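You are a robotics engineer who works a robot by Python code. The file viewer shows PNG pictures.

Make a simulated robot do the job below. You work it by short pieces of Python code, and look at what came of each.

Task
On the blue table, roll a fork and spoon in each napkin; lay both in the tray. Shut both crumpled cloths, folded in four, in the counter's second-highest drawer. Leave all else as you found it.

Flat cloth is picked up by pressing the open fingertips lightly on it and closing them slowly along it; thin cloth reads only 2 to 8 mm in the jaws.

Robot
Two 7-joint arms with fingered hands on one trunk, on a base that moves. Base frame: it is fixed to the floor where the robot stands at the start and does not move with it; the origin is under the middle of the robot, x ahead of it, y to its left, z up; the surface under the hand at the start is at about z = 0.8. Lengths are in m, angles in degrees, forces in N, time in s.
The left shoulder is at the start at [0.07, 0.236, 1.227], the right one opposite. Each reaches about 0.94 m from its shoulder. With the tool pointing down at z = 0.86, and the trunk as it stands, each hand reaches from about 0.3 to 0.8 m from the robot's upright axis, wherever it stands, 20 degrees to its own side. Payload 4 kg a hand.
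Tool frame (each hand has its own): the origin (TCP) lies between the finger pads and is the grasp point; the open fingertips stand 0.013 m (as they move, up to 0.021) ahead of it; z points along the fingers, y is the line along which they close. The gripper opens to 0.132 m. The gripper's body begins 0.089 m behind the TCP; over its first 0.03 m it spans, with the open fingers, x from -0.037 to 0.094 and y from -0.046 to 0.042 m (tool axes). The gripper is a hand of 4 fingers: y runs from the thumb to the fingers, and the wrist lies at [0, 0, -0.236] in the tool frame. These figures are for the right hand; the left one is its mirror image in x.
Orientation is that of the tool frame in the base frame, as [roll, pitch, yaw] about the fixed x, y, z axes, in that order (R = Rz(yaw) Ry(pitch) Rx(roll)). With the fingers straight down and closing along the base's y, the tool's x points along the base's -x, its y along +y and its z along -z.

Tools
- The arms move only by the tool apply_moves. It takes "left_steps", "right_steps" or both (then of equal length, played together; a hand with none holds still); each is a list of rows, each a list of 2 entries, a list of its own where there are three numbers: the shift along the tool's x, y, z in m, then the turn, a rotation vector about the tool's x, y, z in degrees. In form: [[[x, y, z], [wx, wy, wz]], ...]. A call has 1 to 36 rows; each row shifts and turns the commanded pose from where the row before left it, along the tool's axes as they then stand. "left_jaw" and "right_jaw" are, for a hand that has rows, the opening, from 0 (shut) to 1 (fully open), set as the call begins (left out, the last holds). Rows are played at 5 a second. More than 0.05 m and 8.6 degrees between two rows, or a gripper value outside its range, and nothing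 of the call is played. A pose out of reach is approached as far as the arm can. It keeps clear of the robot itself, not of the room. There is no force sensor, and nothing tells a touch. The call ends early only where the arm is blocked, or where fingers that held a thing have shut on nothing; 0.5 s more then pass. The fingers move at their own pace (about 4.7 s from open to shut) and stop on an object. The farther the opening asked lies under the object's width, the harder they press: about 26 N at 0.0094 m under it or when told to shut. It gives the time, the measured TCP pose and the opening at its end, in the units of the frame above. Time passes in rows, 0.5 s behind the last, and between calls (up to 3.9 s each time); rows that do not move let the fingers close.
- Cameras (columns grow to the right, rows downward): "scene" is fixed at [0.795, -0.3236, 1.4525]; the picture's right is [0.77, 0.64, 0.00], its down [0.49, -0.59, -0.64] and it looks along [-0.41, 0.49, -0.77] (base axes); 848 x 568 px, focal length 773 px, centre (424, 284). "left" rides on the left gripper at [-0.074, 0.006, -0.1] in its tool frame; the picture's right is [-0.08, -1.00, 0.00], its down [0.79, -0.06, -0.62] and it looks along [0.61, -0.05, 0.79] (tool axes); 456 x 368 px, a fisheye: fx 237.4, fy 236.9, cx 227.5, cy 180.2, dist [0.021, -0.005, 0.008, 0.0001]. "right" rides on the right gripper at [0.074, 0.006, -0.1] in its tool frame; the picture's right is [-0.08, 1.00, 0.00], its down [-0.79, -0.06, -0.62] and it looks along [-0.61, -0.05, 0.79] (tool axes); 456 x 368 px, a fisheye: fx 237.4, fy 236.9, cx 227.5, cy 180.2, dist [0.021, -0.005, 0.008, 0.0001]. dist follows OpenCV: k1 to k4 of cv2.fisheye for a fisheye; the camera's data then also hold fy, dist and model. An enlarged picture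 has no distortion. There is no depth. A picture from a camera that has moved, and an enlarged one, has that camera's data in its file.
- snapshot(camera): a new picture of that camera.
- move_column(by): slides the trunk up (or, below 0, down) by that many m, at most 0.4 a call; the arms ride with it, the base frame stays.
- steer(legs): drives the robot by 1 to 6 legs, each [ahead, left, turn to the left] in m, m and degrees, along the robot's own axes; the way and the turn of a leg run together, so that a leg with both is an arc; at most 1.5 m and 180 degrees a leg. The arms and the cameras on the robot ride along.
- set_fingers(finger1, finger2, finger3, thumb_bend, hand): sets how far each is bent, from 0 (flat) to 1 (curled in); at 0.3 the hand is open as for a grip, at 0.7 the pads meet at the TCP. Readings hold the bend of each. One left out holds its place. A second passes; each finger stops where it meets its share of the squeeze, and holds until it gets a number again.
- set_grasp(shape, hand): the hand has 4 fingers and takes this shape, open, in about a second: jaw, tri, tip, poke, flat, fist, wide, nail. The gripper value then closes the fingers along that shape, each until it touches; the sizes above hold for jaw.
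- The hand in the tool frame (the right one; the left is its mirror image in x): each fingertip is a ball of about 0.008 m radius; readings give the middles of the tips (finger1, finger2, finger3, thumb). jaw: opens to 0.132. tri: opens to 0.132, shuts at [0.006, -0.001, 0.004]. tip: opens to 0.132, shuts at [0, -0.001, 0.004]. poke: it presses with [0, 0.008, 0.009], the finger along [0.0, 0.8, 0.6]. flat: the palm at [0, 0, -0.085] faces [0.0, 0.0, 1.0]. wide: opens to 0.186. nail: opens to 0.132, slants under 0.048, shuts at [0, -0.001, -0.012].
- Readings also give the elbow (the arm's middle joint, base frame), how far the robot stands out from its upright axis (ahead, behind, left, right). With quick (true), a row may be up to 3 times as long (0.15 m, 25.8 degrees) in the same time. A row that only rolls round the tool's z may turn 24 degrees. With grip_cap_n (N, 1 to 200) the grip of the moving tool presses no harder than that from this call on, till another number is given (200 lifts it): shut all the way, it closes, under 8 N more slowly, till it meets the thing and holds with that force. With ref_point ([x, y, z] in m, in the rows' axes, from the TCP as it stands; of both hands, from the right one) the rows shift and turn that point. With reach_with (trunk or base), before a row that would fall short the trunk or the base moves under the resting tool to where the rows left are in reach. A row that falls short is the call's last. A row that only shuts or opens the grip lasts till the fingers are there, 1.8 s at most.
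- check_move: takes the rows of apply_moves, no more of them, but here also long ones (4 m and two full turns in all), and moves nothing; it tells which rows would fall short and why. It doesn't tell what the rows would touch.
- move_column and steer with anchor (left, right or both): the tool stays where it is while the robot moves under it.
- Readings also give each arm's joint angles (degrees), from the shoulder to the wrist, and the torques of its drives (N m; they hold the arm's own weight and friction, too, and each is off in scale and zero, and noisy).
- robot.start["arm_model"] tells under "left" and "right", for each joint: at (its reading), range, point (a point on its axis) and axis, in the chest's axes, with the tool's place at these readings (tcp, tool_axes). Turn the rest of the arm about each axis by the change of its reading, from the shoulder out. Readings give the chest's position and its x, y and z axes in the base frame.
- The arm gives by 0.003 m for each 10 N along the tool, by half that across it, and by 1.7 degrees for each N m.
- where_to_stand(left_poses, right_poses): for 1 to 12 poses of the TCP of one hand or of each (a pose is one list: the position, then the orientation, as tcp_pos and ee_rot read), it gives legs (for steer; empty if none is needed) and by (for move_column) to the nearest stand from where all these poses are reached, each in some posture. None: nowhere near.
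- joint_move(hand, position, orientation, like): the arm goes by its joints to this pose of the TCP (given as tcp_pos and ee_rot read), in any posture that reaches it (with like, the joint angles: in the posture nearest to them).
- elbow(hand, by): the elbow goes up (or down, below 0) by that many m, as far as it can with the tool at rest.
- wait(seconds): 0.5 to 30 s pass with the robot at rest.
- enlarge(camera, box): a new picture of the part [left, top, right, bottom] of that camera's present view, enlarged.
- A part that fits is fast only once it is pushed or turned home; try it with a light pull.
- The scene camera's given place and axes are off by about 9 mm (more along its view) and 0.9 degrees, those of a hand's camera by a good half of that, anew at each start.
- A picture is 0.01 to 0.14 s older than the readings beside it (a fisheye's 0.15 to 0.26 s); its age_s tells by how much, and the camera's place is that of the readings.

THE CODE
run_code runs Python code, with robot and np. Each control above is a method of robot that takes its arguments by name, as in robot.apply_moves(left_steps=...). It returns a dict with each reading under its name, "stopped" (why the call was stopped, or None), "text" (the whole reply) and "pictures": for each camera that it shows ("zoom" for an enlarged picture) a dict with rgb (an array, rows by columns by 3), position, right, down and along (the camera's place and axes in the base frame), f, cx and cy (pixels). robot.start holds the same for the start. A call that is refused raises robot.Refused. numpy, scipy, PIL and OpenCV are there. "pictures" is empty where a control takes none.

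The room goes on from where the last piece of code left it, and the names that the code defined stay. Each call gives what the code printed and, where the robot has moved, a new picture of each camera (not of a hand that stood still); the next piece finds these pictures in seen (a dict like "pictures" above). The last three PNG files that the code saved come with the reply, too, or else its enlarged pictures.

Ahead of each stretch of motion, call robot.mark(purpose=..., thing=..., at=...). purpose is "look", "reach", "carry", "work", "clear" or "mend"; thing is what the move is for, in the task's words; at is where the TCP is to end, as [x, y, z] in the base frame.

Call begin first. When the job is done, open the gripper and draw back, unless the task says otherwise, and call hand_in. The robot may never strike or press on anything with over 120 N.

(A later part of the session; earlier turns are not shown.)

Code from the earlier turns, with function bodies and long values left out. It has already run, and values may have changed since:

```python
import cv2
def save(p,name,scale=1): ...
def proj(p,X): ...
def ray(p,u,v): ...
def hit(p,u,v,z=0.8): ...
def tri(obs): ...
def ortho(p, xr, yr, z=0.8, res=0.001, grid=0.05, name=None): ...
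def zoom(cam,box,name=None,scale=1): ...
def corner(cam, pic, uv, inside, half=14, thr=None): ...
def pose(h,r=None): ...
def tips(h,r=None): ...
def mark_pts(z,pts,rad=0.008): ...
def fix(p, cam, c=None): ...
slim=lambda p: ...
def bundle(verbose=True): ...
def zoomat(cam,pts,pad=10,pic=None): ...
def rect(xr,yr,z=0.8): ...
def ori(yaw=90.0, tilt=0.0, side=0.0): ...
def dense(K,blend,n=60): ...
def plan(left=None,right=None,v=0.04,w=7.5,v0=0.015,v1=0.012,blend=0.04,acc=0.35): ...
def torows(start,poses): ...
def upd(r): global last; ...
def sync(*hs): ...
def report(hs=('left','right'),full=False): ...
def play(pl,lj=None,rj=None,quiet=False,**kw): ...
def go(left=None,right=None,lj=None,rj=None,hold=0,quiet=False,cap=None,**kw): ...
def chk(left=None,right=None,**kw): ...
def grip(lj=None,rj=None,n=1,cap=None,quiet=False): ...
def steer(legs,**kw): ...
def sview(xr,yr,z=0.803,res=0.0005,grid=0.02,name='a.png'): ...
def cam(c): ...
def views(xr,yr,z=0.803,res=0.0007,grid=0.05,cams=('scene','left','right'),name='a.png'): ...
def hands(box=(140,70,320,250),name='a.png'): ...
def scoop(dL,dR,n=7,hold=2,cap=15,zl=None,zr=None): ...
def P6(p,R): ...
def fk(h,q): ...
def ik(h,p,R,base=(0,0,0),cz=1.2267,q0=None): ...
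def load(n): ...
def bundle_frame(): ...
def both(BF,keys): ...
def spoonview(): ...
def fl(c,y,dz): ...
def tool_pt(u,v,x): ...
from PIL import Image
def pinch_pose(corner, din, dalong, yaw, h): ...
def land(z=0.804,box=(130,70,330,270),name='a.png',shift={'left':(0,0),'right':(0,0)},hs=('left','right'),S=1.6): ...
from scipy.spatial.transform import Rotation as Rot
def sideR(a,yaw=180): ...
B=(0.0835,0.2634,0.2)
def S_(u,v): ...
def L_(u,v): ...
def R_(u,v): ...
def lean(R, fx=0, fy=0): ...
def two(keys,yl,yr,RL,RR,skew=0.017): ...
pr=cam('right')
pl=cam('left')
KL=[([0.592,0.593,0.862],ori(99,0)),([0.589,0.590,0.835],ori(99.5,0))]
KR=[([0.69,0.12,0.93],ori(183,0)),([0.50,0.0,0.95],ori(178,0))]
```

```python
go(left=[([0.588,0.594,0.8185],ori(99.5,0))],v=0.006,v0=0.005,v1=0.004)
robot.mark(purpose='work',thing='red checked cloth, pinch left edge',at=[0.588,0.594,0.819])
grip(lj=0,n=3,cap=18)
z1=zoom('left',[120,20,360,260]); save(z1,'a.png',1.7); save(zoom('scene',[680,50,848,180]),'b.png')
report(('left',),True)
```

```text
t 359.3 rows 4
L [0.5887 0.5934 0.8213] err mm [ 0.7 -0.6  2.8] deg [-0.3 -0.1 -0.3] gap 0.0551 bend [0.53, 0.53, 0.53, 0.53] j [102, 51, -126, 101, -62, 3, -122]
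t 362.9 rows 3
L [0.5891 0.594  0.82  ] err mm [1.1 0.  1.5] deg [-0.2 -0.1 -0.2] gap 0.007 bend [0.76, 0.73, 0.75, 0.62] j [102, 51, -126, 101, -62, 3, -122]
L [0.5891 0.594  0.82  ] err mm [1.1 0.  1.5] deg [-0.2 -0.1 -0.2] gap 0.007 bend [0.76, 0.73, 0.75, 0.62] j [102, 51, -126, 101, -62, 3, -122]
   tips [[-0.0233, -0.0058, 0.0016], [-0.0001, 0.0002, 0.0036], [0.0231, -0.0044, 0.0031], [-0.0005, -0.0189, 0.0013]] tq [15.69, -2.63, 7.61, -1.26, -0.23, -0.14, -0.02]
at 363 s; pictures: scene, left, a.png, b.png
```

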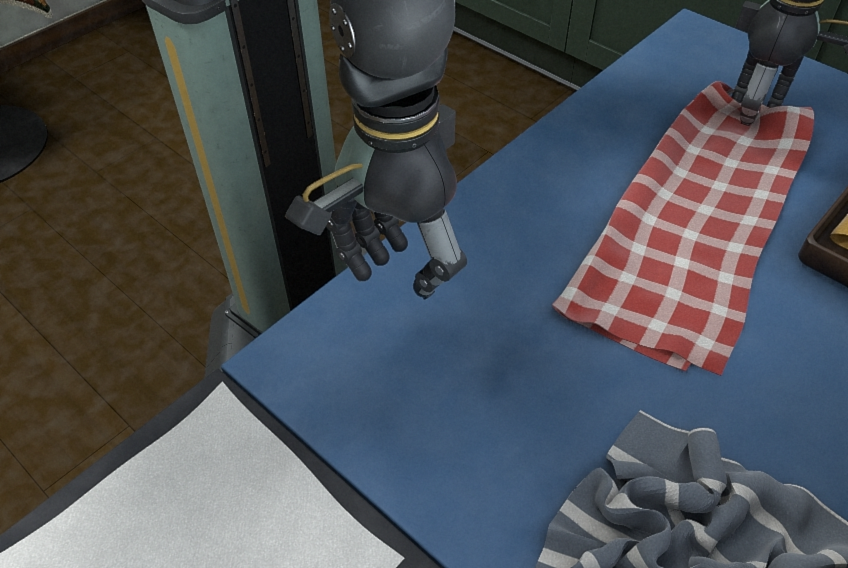

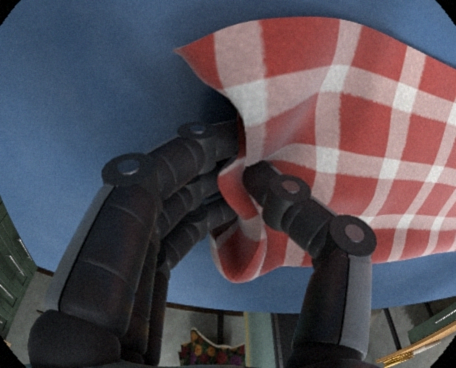

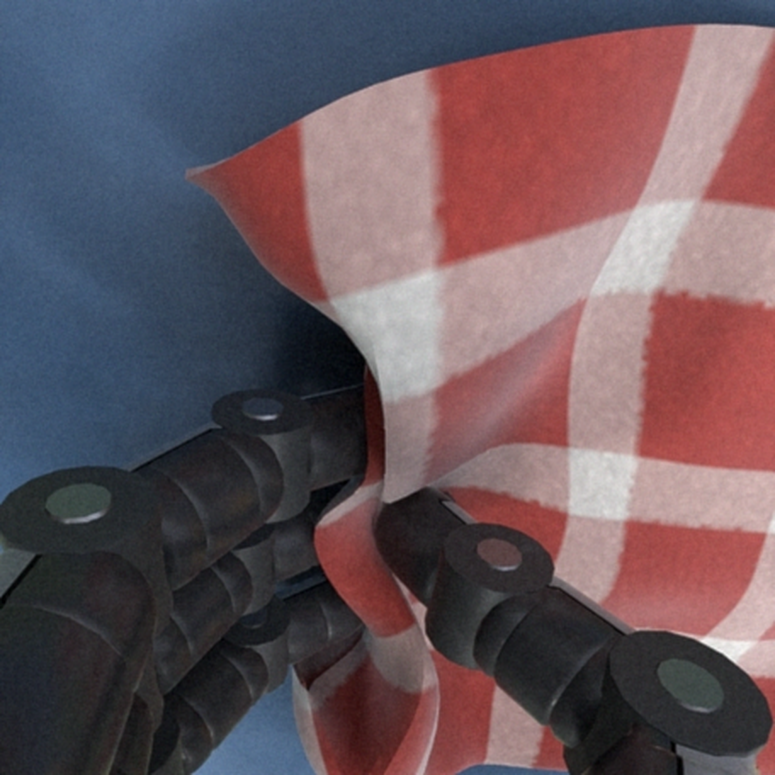

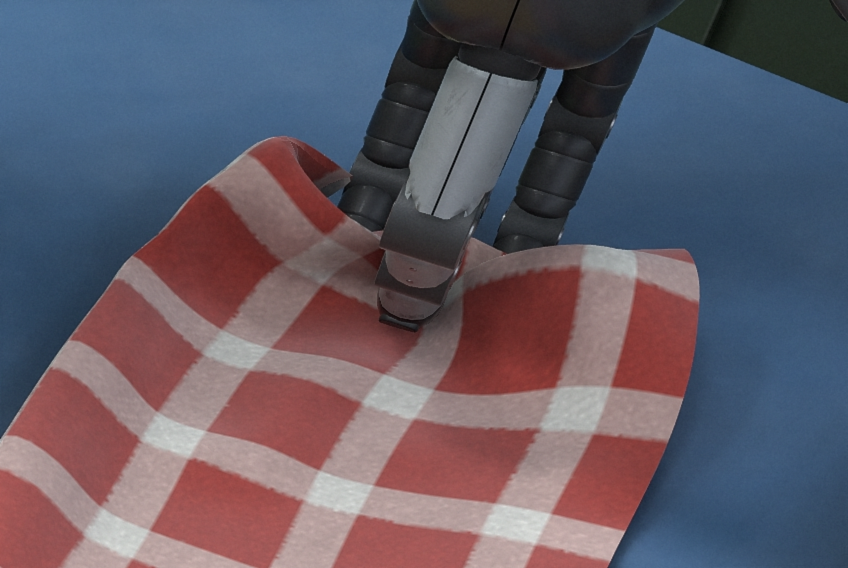

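```python
KL=[([0.589,0.584,0.85],ori(99.5,0)),([0.60,0.515,0.925],ori(99.5,0)),([0.614,0.425,0.997],ori(99,0))]
robot.mark(purpose='work',thing='red checked cloth, second fold',at=[0.648,0.20,0.835])
go(left=KL,v=0.022,v0=0.008,v1=0.01)
z1=zoom('left',[100,0,400,300]); z2=zoom('right',[90,150,290,320])
im=np.concatenate([cv2.resize(z['rgb'],(800,800),interpolation=cv2.INTER_CUBIC) for z in (z1,z2)],1); Image.fromarray(im).save('a.png')
save(zoom('scene',[540,0,848,390]),'b.png',1.3)
```

```text
t 366.2 rows 14
L [0.6149 0.4256 0.997 ] err mm [0.9 0.6 0. ] deg [0.1 0.  0. ] gap 0.006 bend [0.76, 0.73, 0.75, 0.63] j [121, 28, -119, 102, -71, 23, -100]
at 367 s; pictures: scene, left, a.png, b.png
```

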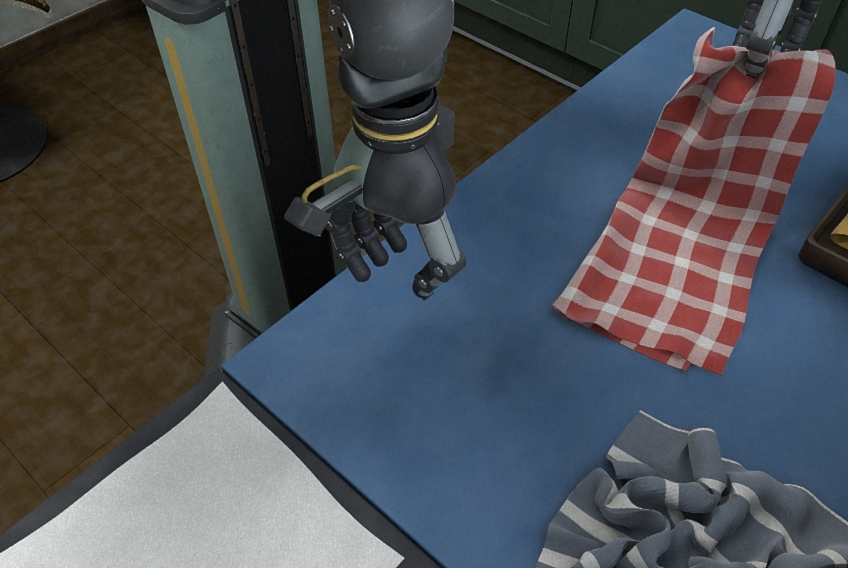

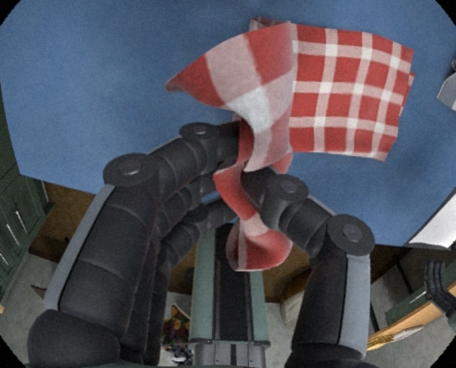

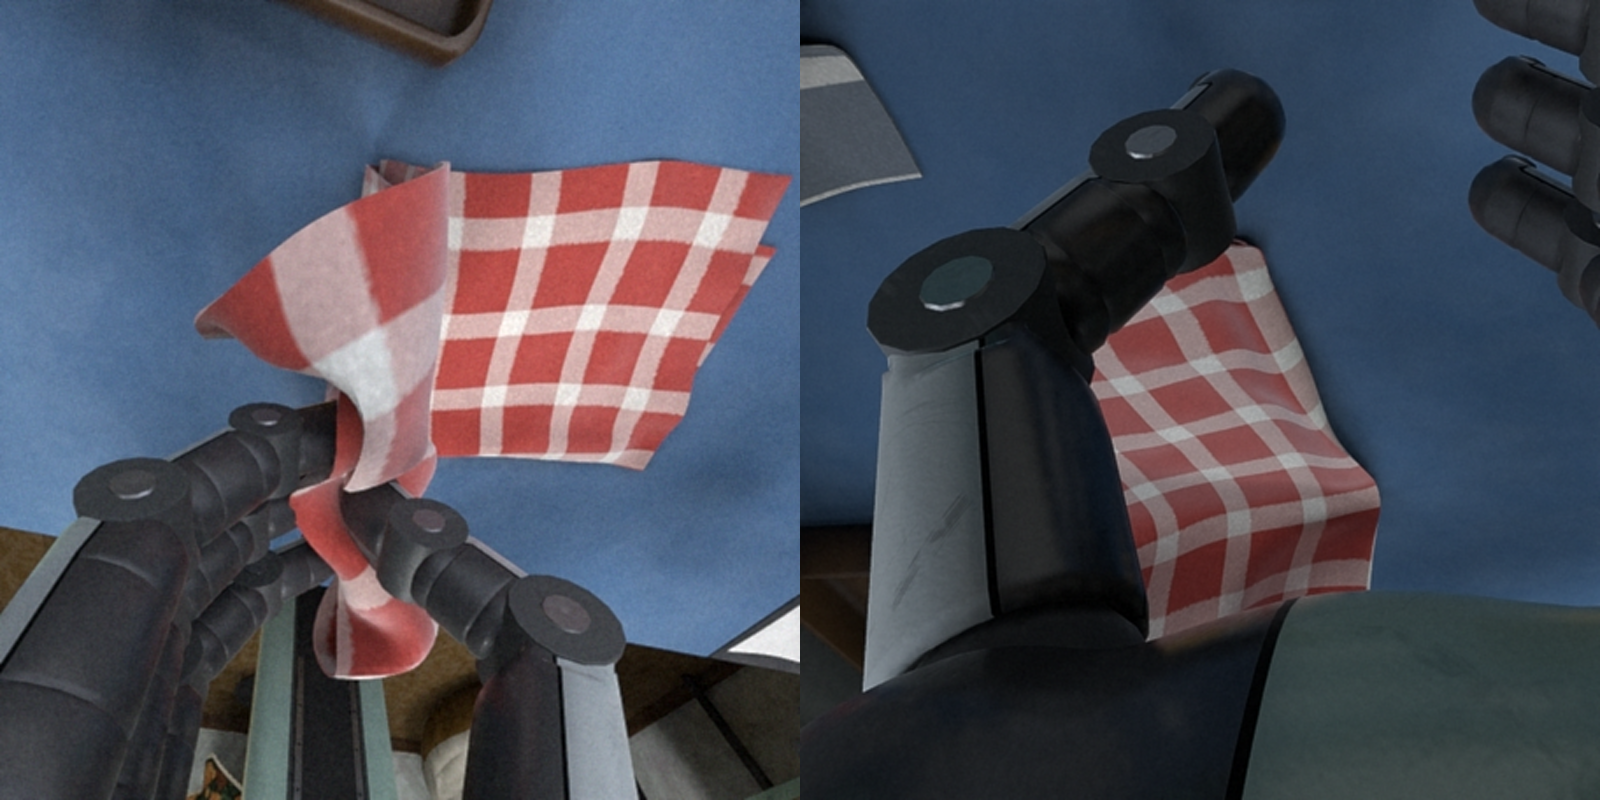

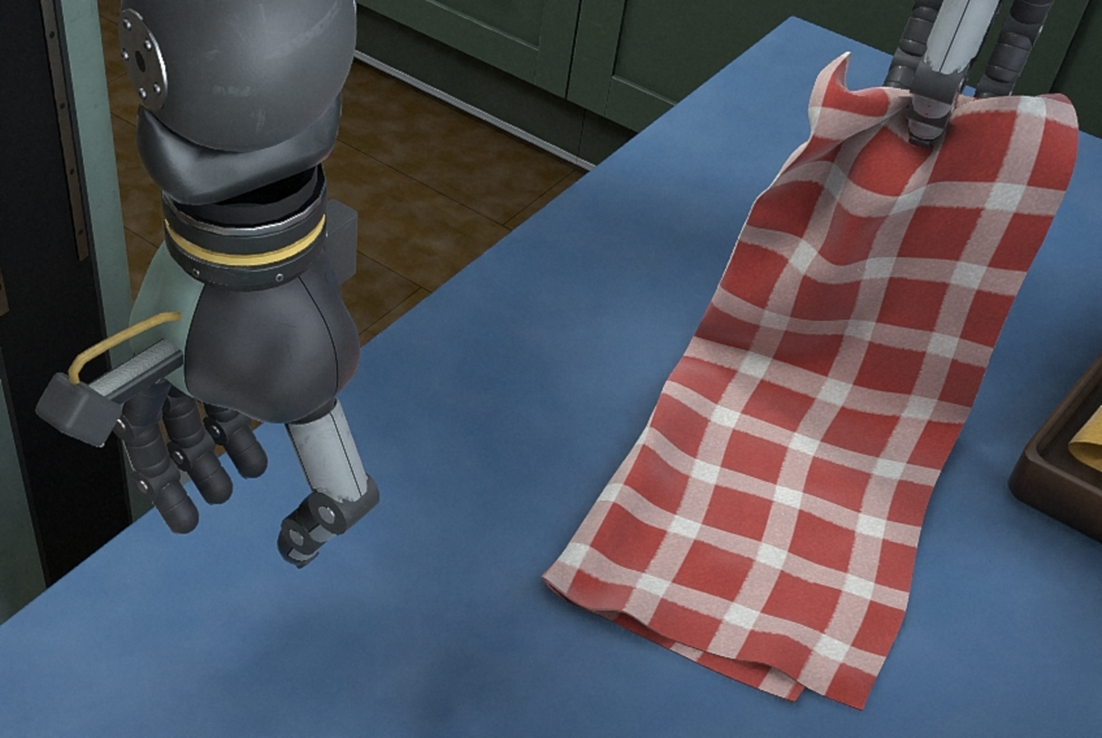

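```python
KL=[([0.624,0.36,0.975],ori(99,0)),([0.635,0.29,0.932],ori(99,0)),([0.643,0.243,0.88],ori(99,0)),([0.646,0.226,0.845],ori(99,0))]
chk(left=KL)
go(left=KL,v=0.022,v0=0.012,v1=0.007)
z1=zoom('left',[60,0,400,320]); z2=zoom('right',[60,130,260,310])
im=np.concatenate([cv2.resize(z['rgb'],(800,800),interpolation=cv2.INTER_CUBIC) for z in (z1,z2)],1); Image.fromarray(im).save('a.png')
save(zoom('scene',[540,150,820,400]),'b.png',1.3)
```

```text
9 rows: every row is in reach
left fingertips at the last pose, as now bent (base frame): [[0.67, 0.223, 0.843], [0.647, 0.228, 0.84], [0.625, 0.219, 0.842], [0.65, 0.208, 0.843]]
t 370.6 rows 14
L [0.6468 0.2272 0.8446] err mm [ 0.8  1.2 -0.4] deg [-0.2 -0.1 -0. ] gap 0.006 bend [0.76, 0.73, 0.75, 0.63] j [99, -4, -120, 71, -63, 18, -94]
at 371 s; pictures: scene, left, a.png, b.png
```

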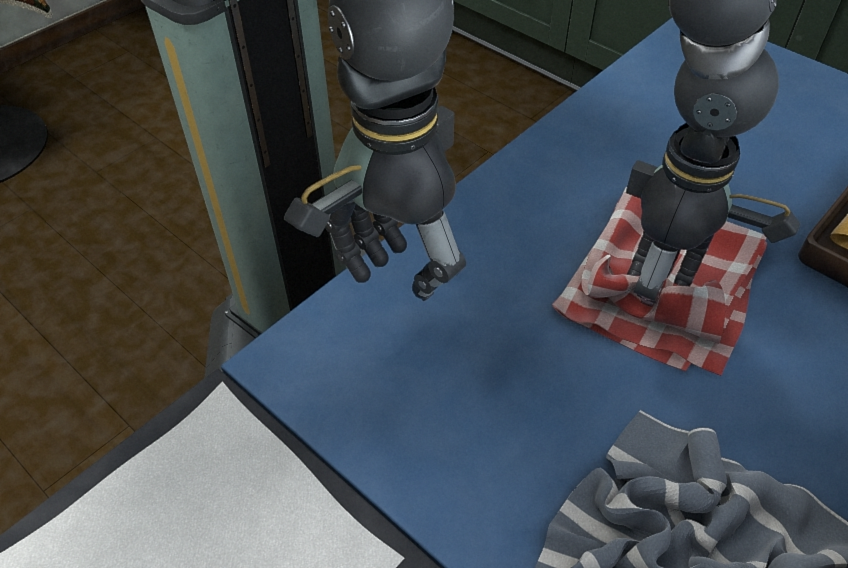

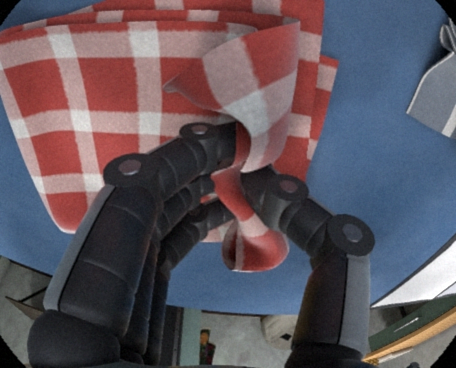

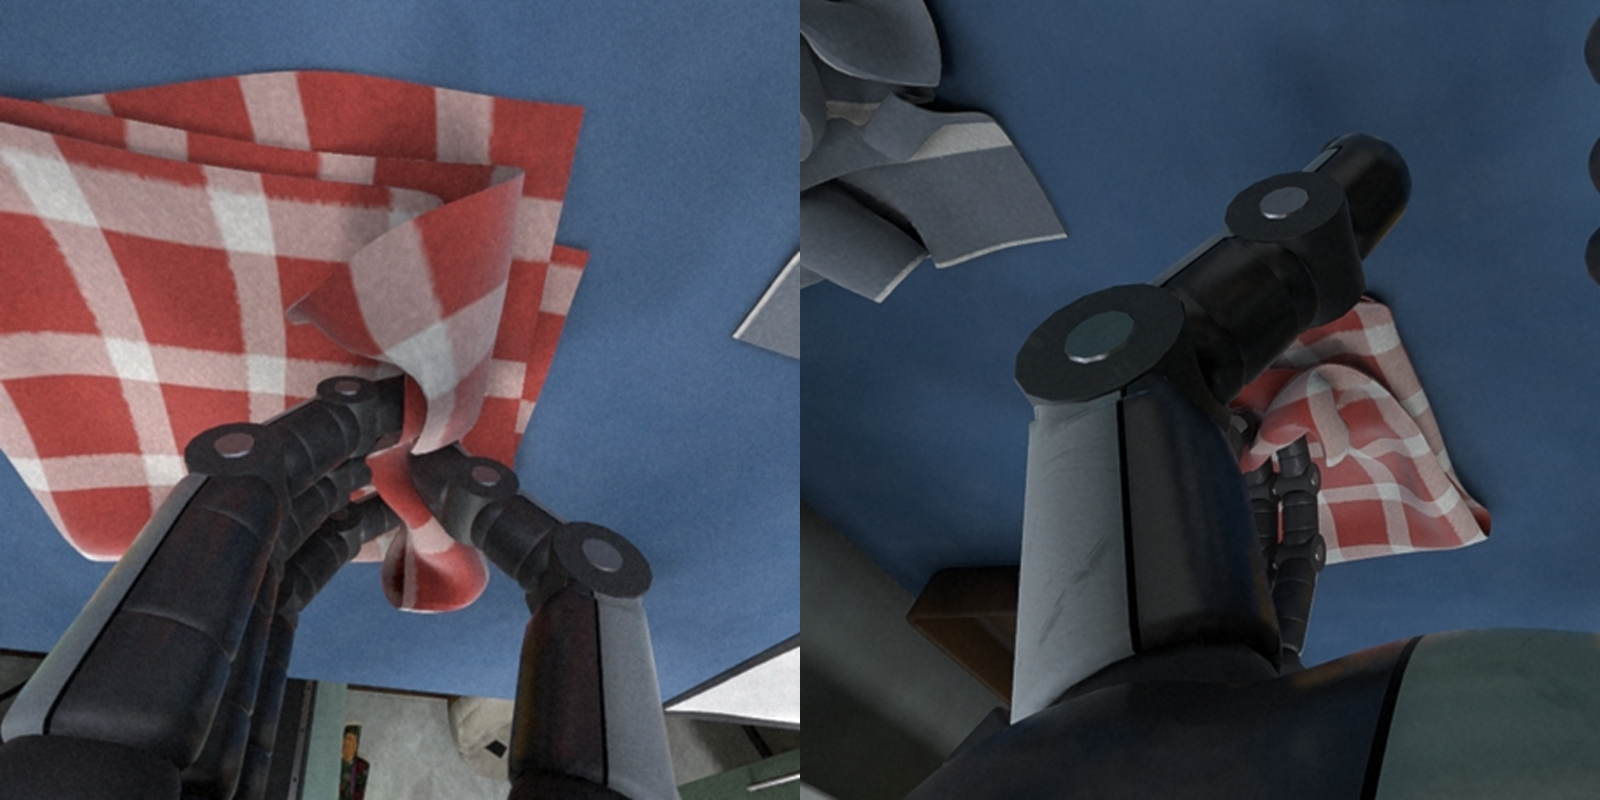

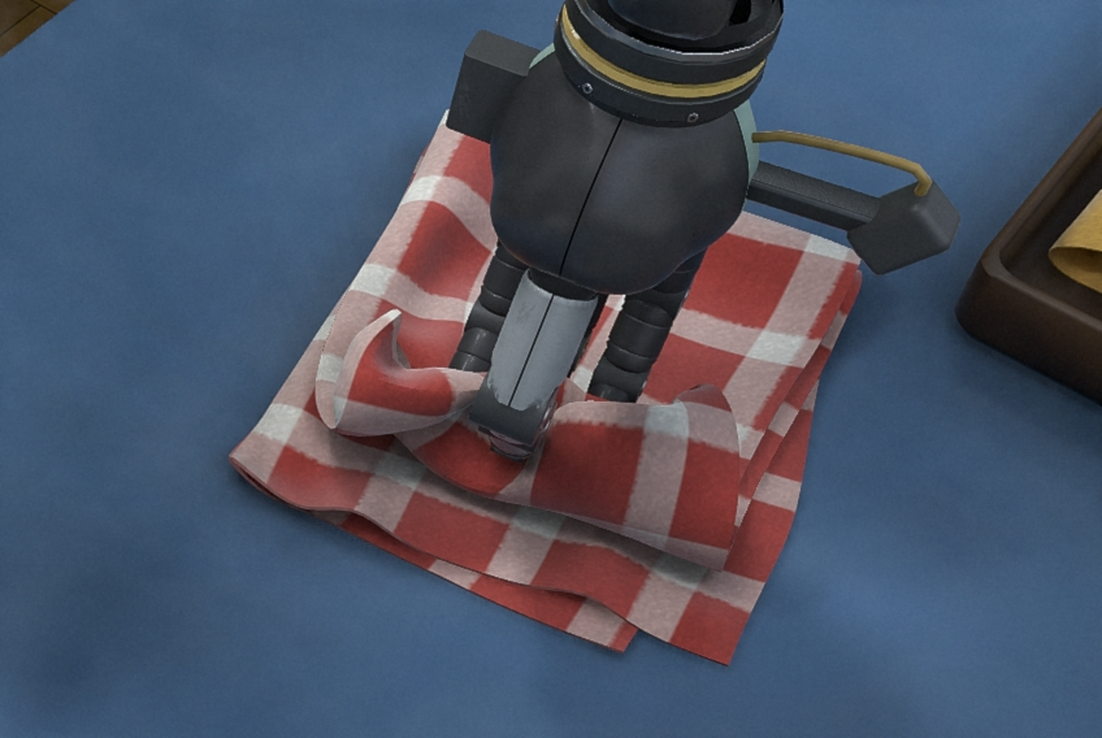

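```python
robot.mark(purpose='clear',thing='red checked cloth, second fold',at=[0.655,0.15,0.90])
K1=[([0.651,0.205,0.844],ori(99,0))]
K2=[([0.658,0.16,0.842],lean(ori(99,0),0,-5)),([0.659,0.14,0.846],lean(ori(99,0),0,-8)),([0.655,0.15,0.90],lean(ori(99,0),0,-8))]
chk(left=K1+K2)
go(left=K1,lj=0.33,v=0.003,v0=0.002,v1=0.004,quiet=True)
save(zoom('scene',[540,150,820,400]),'b.png',1.3)
z1=zoom('left',[60,0,400,320]); save(z1,'a.png',1.7)
```

```text
6 rows: every row is in reach
left fingertips at the last pose, as now bent (base frame): [[0.679, 0.147, 0.899], [0.655, 0.151, 0.895], [0.633, 0.143, 0.898], [0.659, 0.132, 0.901]]
at 373 s; pictures: scene, left, b.png, a.png
```

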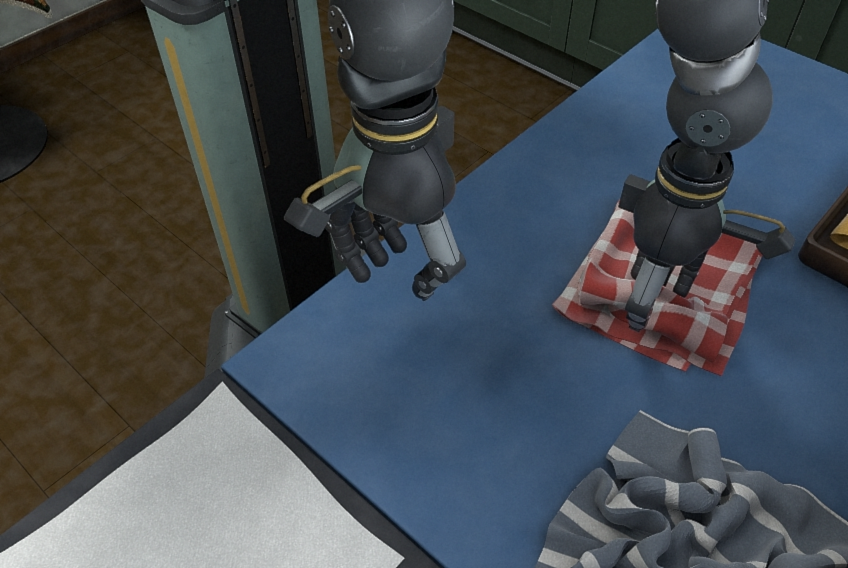

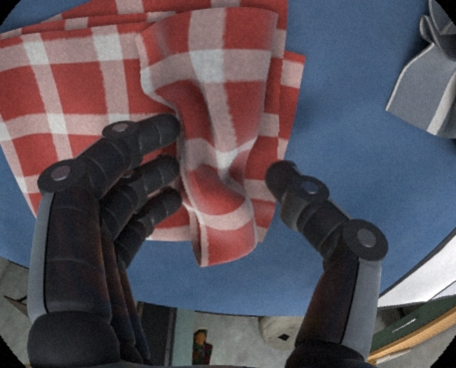

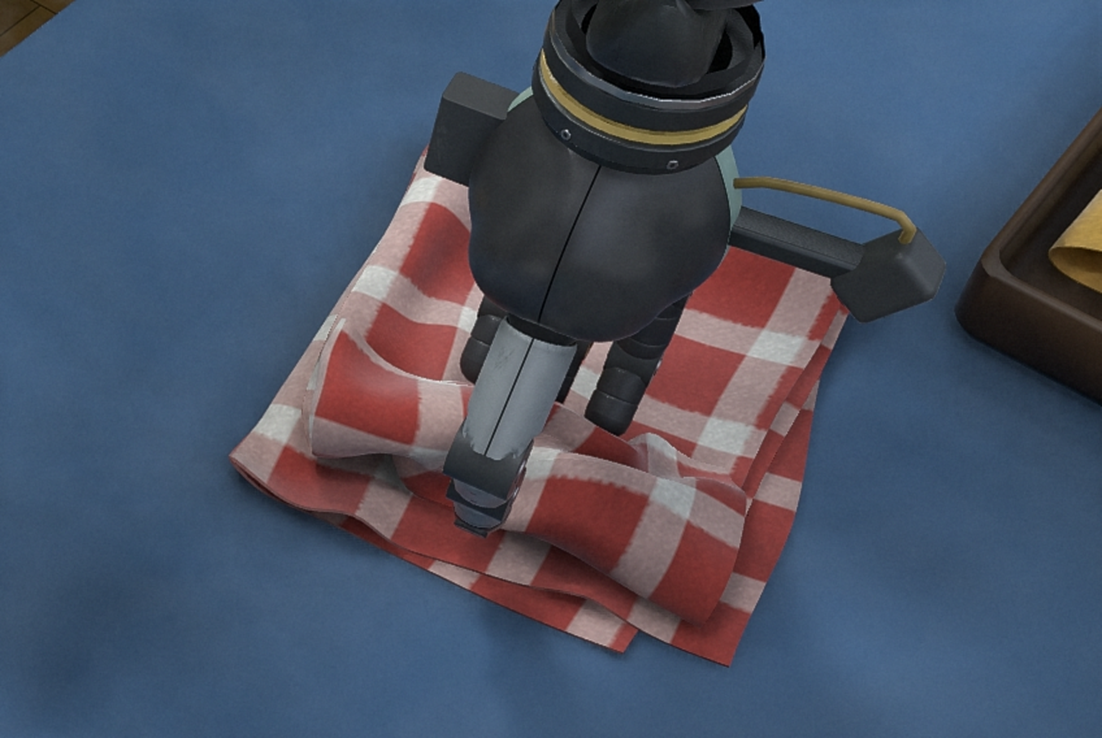

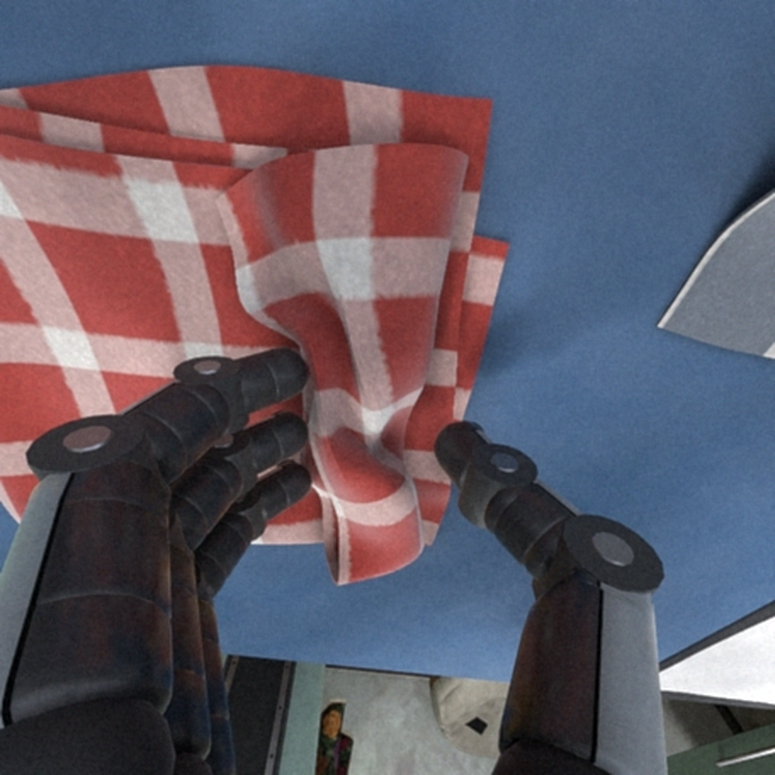

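```python
K2=[([0.655,0.18,0.842],lean(ori(99,0),0,-6)),([0.660,0.148,0.846],lean(ori(99,0),0,-12)),([0.663,0.125,0.848],lean(ori(99,0),0,-14))]
chk(left=K2)
robot.mark(purpose='work',thing='red checked cloth, smooth the folded end',at=[0.663,0.125,0.848])
go(left=K2,v=0.008,v0=0.005,v1=0.006)
save(zoom('scene',[540,170,820,420]),'b.png',1.3)
z1=zoom('left',[20,0,360,320]); save(z1,'a.png',1.7)
```

```text
5 rows: every row is in reach
left fingertips at the last pose, as now bent (base frame): [[0.682, 0.156, 0.836], [0.659, 0.153, 0.836], [0.636, 0.15, 0.837], [0.669, 0.094, 0.853]]
t 375.4 rows 11
L [0.6635 0.126  0.8478] err mm [ 0.5  1.  -0.2] deg [-0.1 -0.1  0.2] gap 0.0447 bend [0.57, 0.57, 0.57, 0.56] j [94, -8, -116, 61, -54, 20, -95]
at 375 s; pictures: scene, left, b.png, a.png
```

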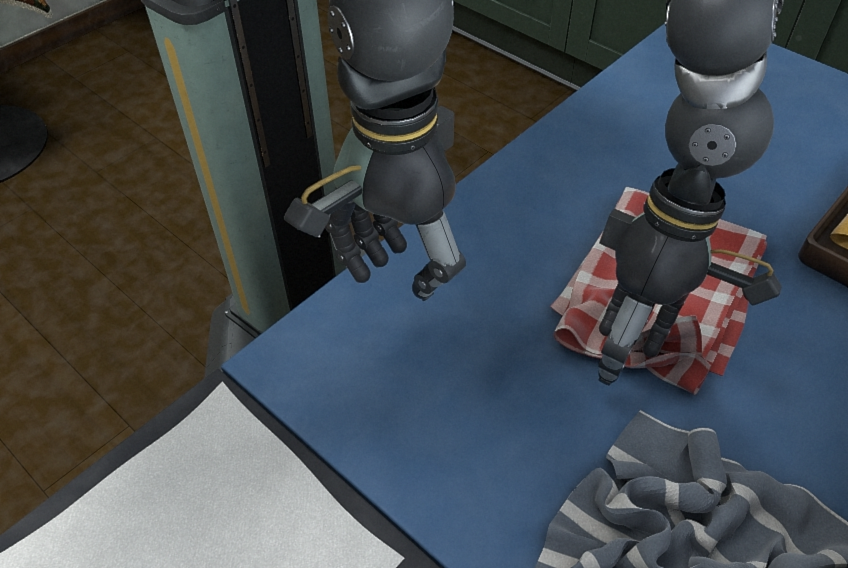

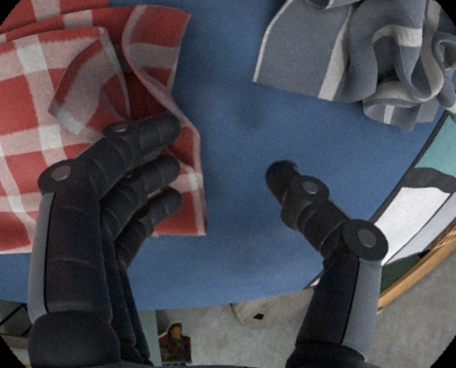

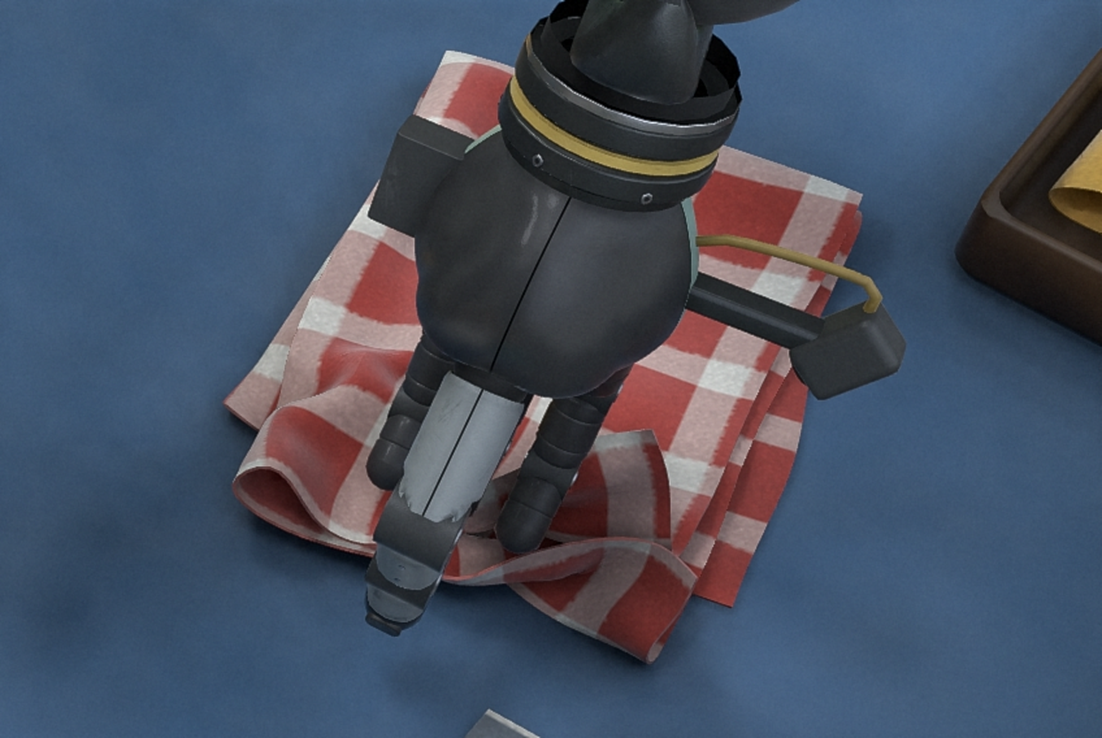

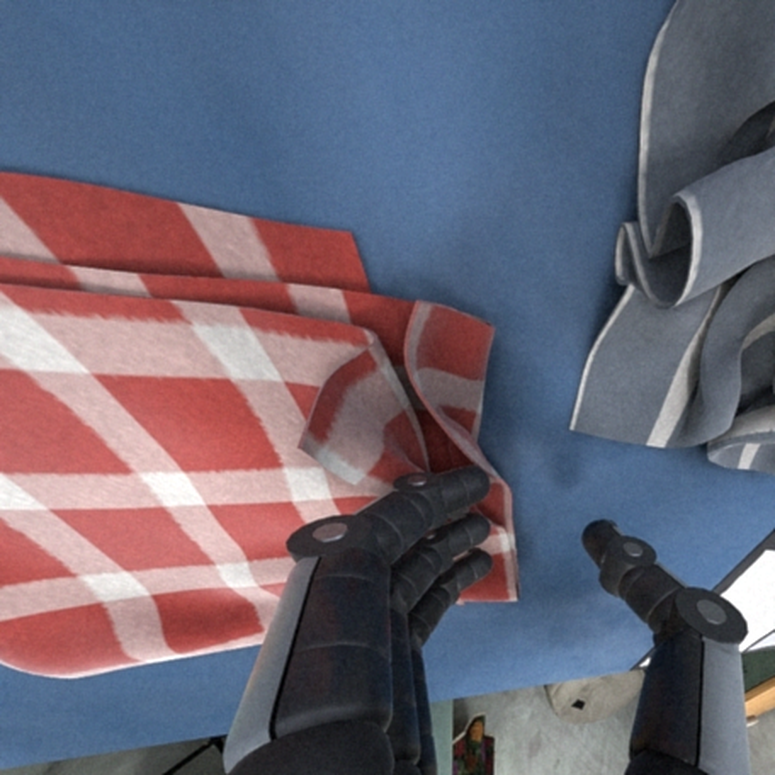

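```python
K2=[([0.676,0.105,0.848],lean(ori(99,0),0,-16)),([0.678,0.09,0.856],lean(ori(99,0),0,-17)),([0.675,0.115,0.91],lean(ori(99,0),0,-13)),([0.675,0.19,0.92],lean(ori(99,0),0,-5))]
chk(left=K2)
go(left=K2,v=0.014,v0=0.006,v1=0.008)
save(zoom('scene',[540,170,820,420]),'b.png',1.3)
z1=zoom('left',[60,0,360,280]); save(z1,'a.png',1.9)
```

```text
7 rows: every row is in reach
left fingertips at the last pose, as now bent (base frame): [[0.694, 0.222, 0.912], [0.671, 0.22, 0.912], [0.648, 0.216, 0.913], [0.68, 0.159, 0.92]]
t 378.5 rows 13
L [0.6757 0.1903 0.9201] err mm [0.7 0.3 0.1] deg [-0.4  0.1 -0.1] gap 0.0447 bend [0.57, 0.57, 0.57, 0.56] j [105, -6, -117, 64, -64, 27, -97]
at 378 s; pictures: scene, left, b.png, a.png
```

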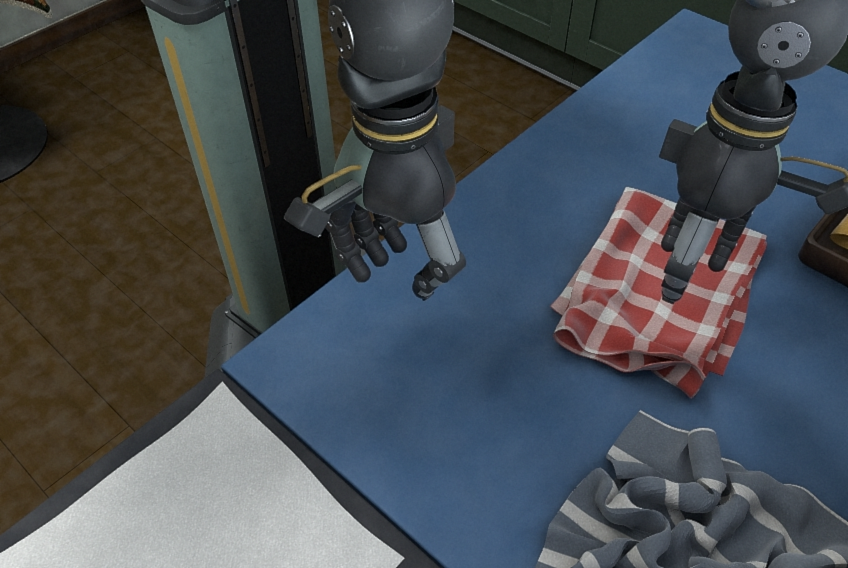

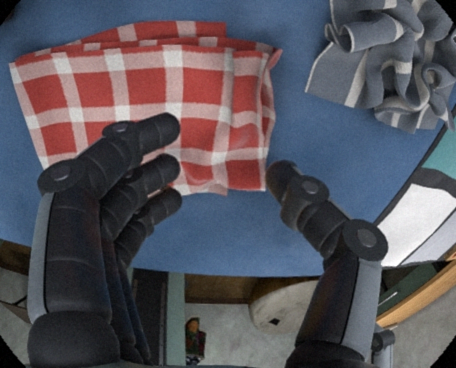

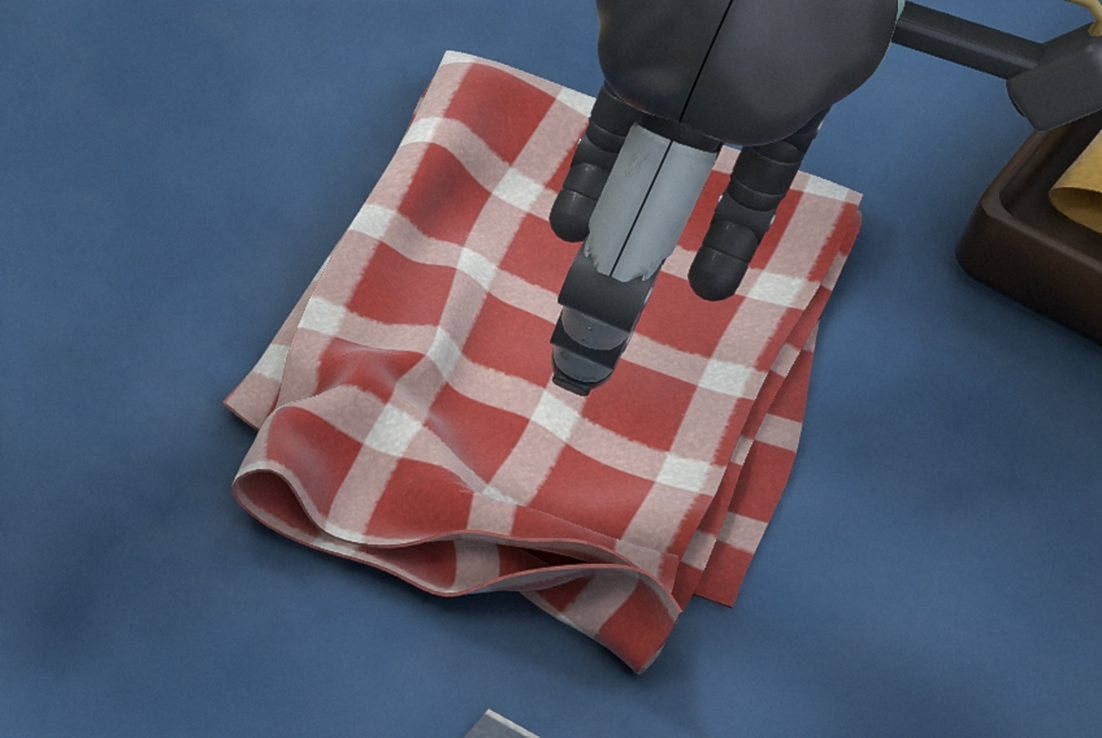

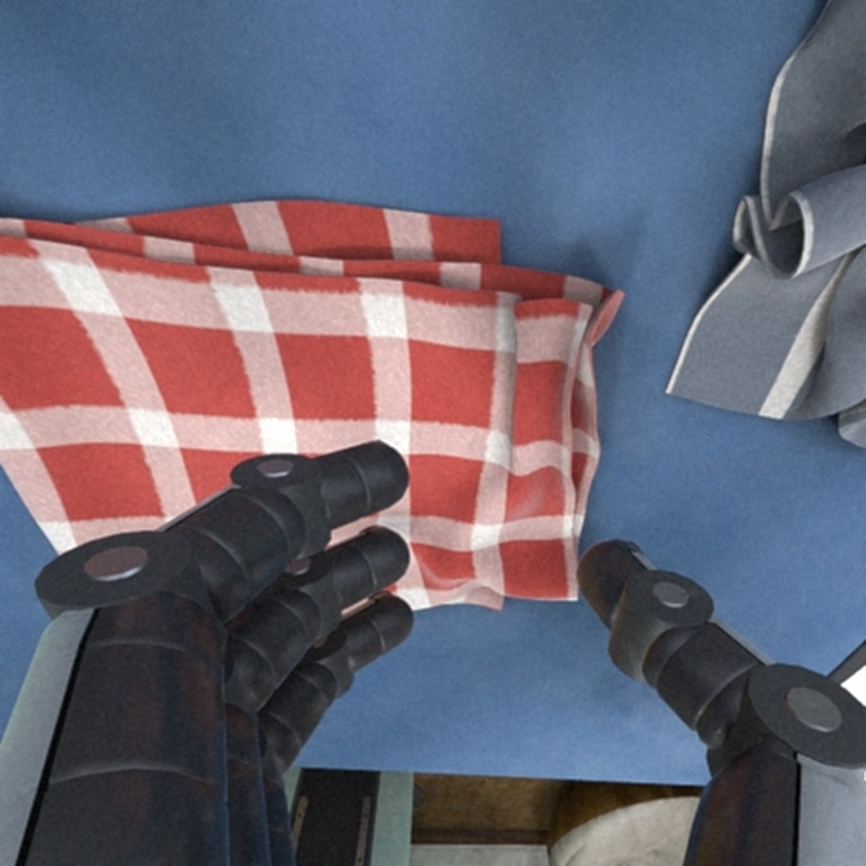

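```python
views((0.52,0.78),(0.08,0.44),z=0.811,res=0.0006,cams=('scene','left'),name='c.png')
```

```text
at 378 s; pictures: c.png
```

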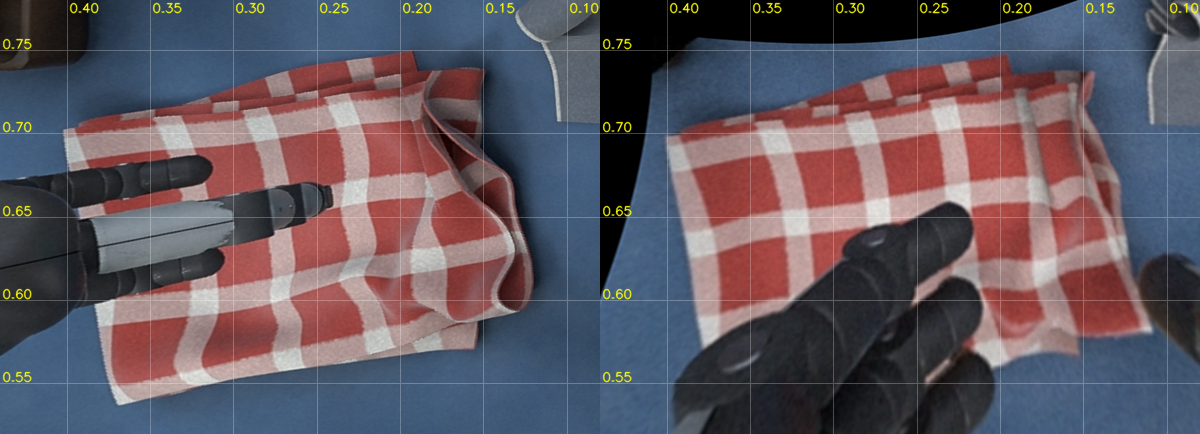

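```python
zA=zoom('left',[205,20,295,110]); zB=zoom('left',[205,100,305,200]); zS=zoom('scene',[545,310,735,400])
im=np.concatenate([cv2.resize(z['rgb'],(684,684),interpolation=cv2.INTER_CUBIC) for z in (zA,zB)],1); Image.fromarray(im).save('a.png')
save(zS,'b.png',1.5)
zR=zoom('right',[90,150,220,250]); save(zR,'c.png',1.5)
```

```text
at 378 s; pictures: a.png, b.png, c.png
```

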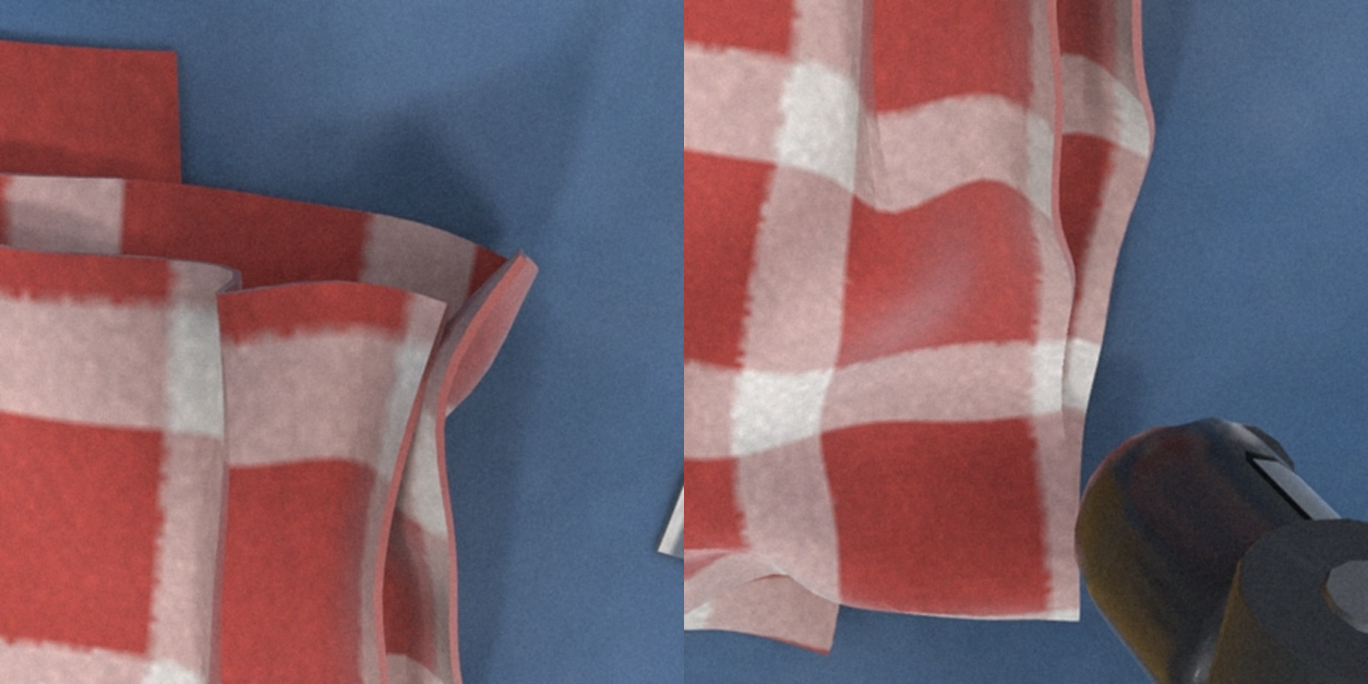

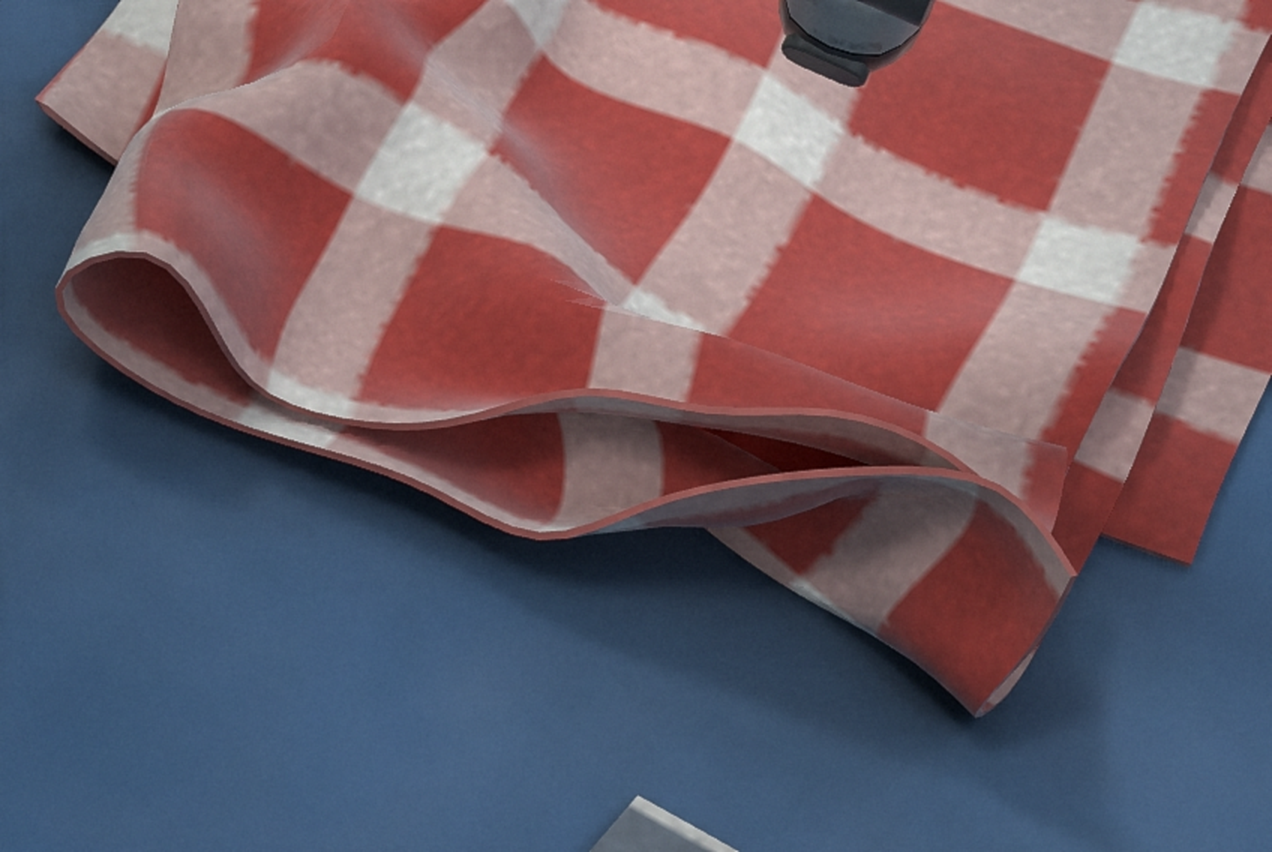

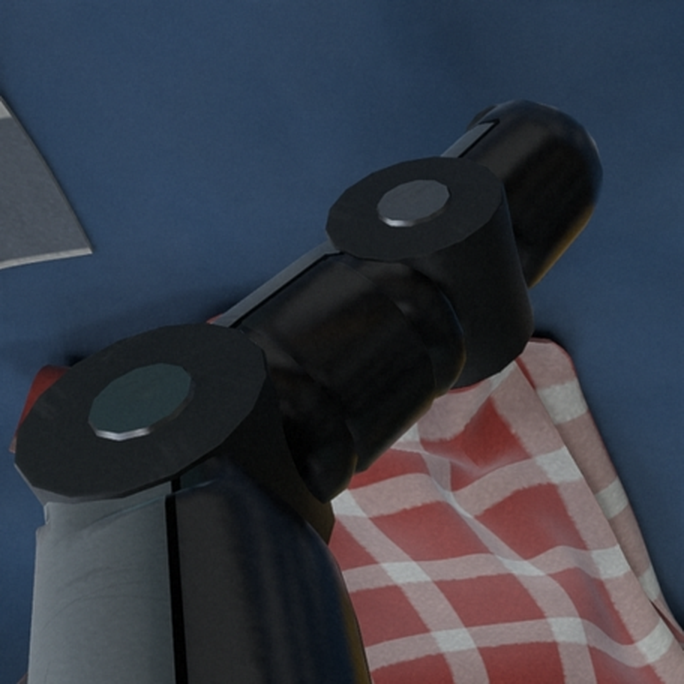

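```python
def A_(u,v): return (zA,u/1.5,v/1.5)
def B_(u,v): return (zB,(u-684)/1.5,v/1.5)
def S_(u,v): return (zS,u/1.5,v/1.5)
for n,a,b in [('inner mid near',B_(1148,157),S_(563,537)),('inner mid far',B_(1143,85),S_(662,503)),('top mid near',B_(1050,215),S_(590,390)),('top mid far',B_(1052,115),S_(693,402)),('inner 3 near',B_(1088,410),S_(245,420)),('inner 3 far',B_(1102,342),S_(335,447)),('tube',B_(1079,619),S_(57,290)),('lower fold corner',B_(830,651),S_(37,100)),('layer2 corner',A_(177,52),S_(1192,563)),('inner corner',A_(522,252),S_(1075,575))]:
    p,e=tri([a,b]); print(n,p,np.round(e[0],4))
def poseR(yaw,fy,fx=0): 
    # lean about the hand's own heading
    return Rot.from_euler('z',yaw-270,degrees=True)*lean(ori(270,0),fx,fy)
for fy in (0,30,42):
    print(fy,ik('right',[0.655,0.145,0.83],poseR(282,fy),base=B),ik('right',[0.63,0.33,0.95],poseR(282,fy),base=B))
```

```text
inner mid near [0.6762 0.1303 0.8114] 0.0086
inner mid far [0.6874 0.1382 0.8191] 0.0069
top mid near [0.6695 0.1464 0.8245] 0.0077
top mid far [0.6834 0.1518 0.8264] 0.0068
inner 3 near [0.6289 0.1219 0.8075] 0.0079
inner 3 far [0.6425 0.1249 0.8089] 0.0076
tube [0.5976 0.1153 0.823 ] 0.0091
lower fold corner [0.5722 0.1527 0.8111] 0.0084
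layer2 corner [0.7514 0.1975 0.7908] 0.0054
inner corner [0.7421 0.1549 0.8296] 0.005
0 (0.0, array([ 109,   11, -140,   88,  -44,   20, -115])) (0.0, array([ 121,  -10, -132,   80,  -47,   37,  -98]))
30 (0.0, array([ 103,   29, -139,   85,  -24,   34, -125])) (0.0, array([ 110,   15, -124,   90,  -31,   31, -104]))
42 (0.0, array([  97,   33, -137,   80,  -14,   43, -126])) (0.0, array([ 105,   22, -122,   90,  -22,   33, -107]))
at 378 s; pictures: none, as the robot has not moved
```

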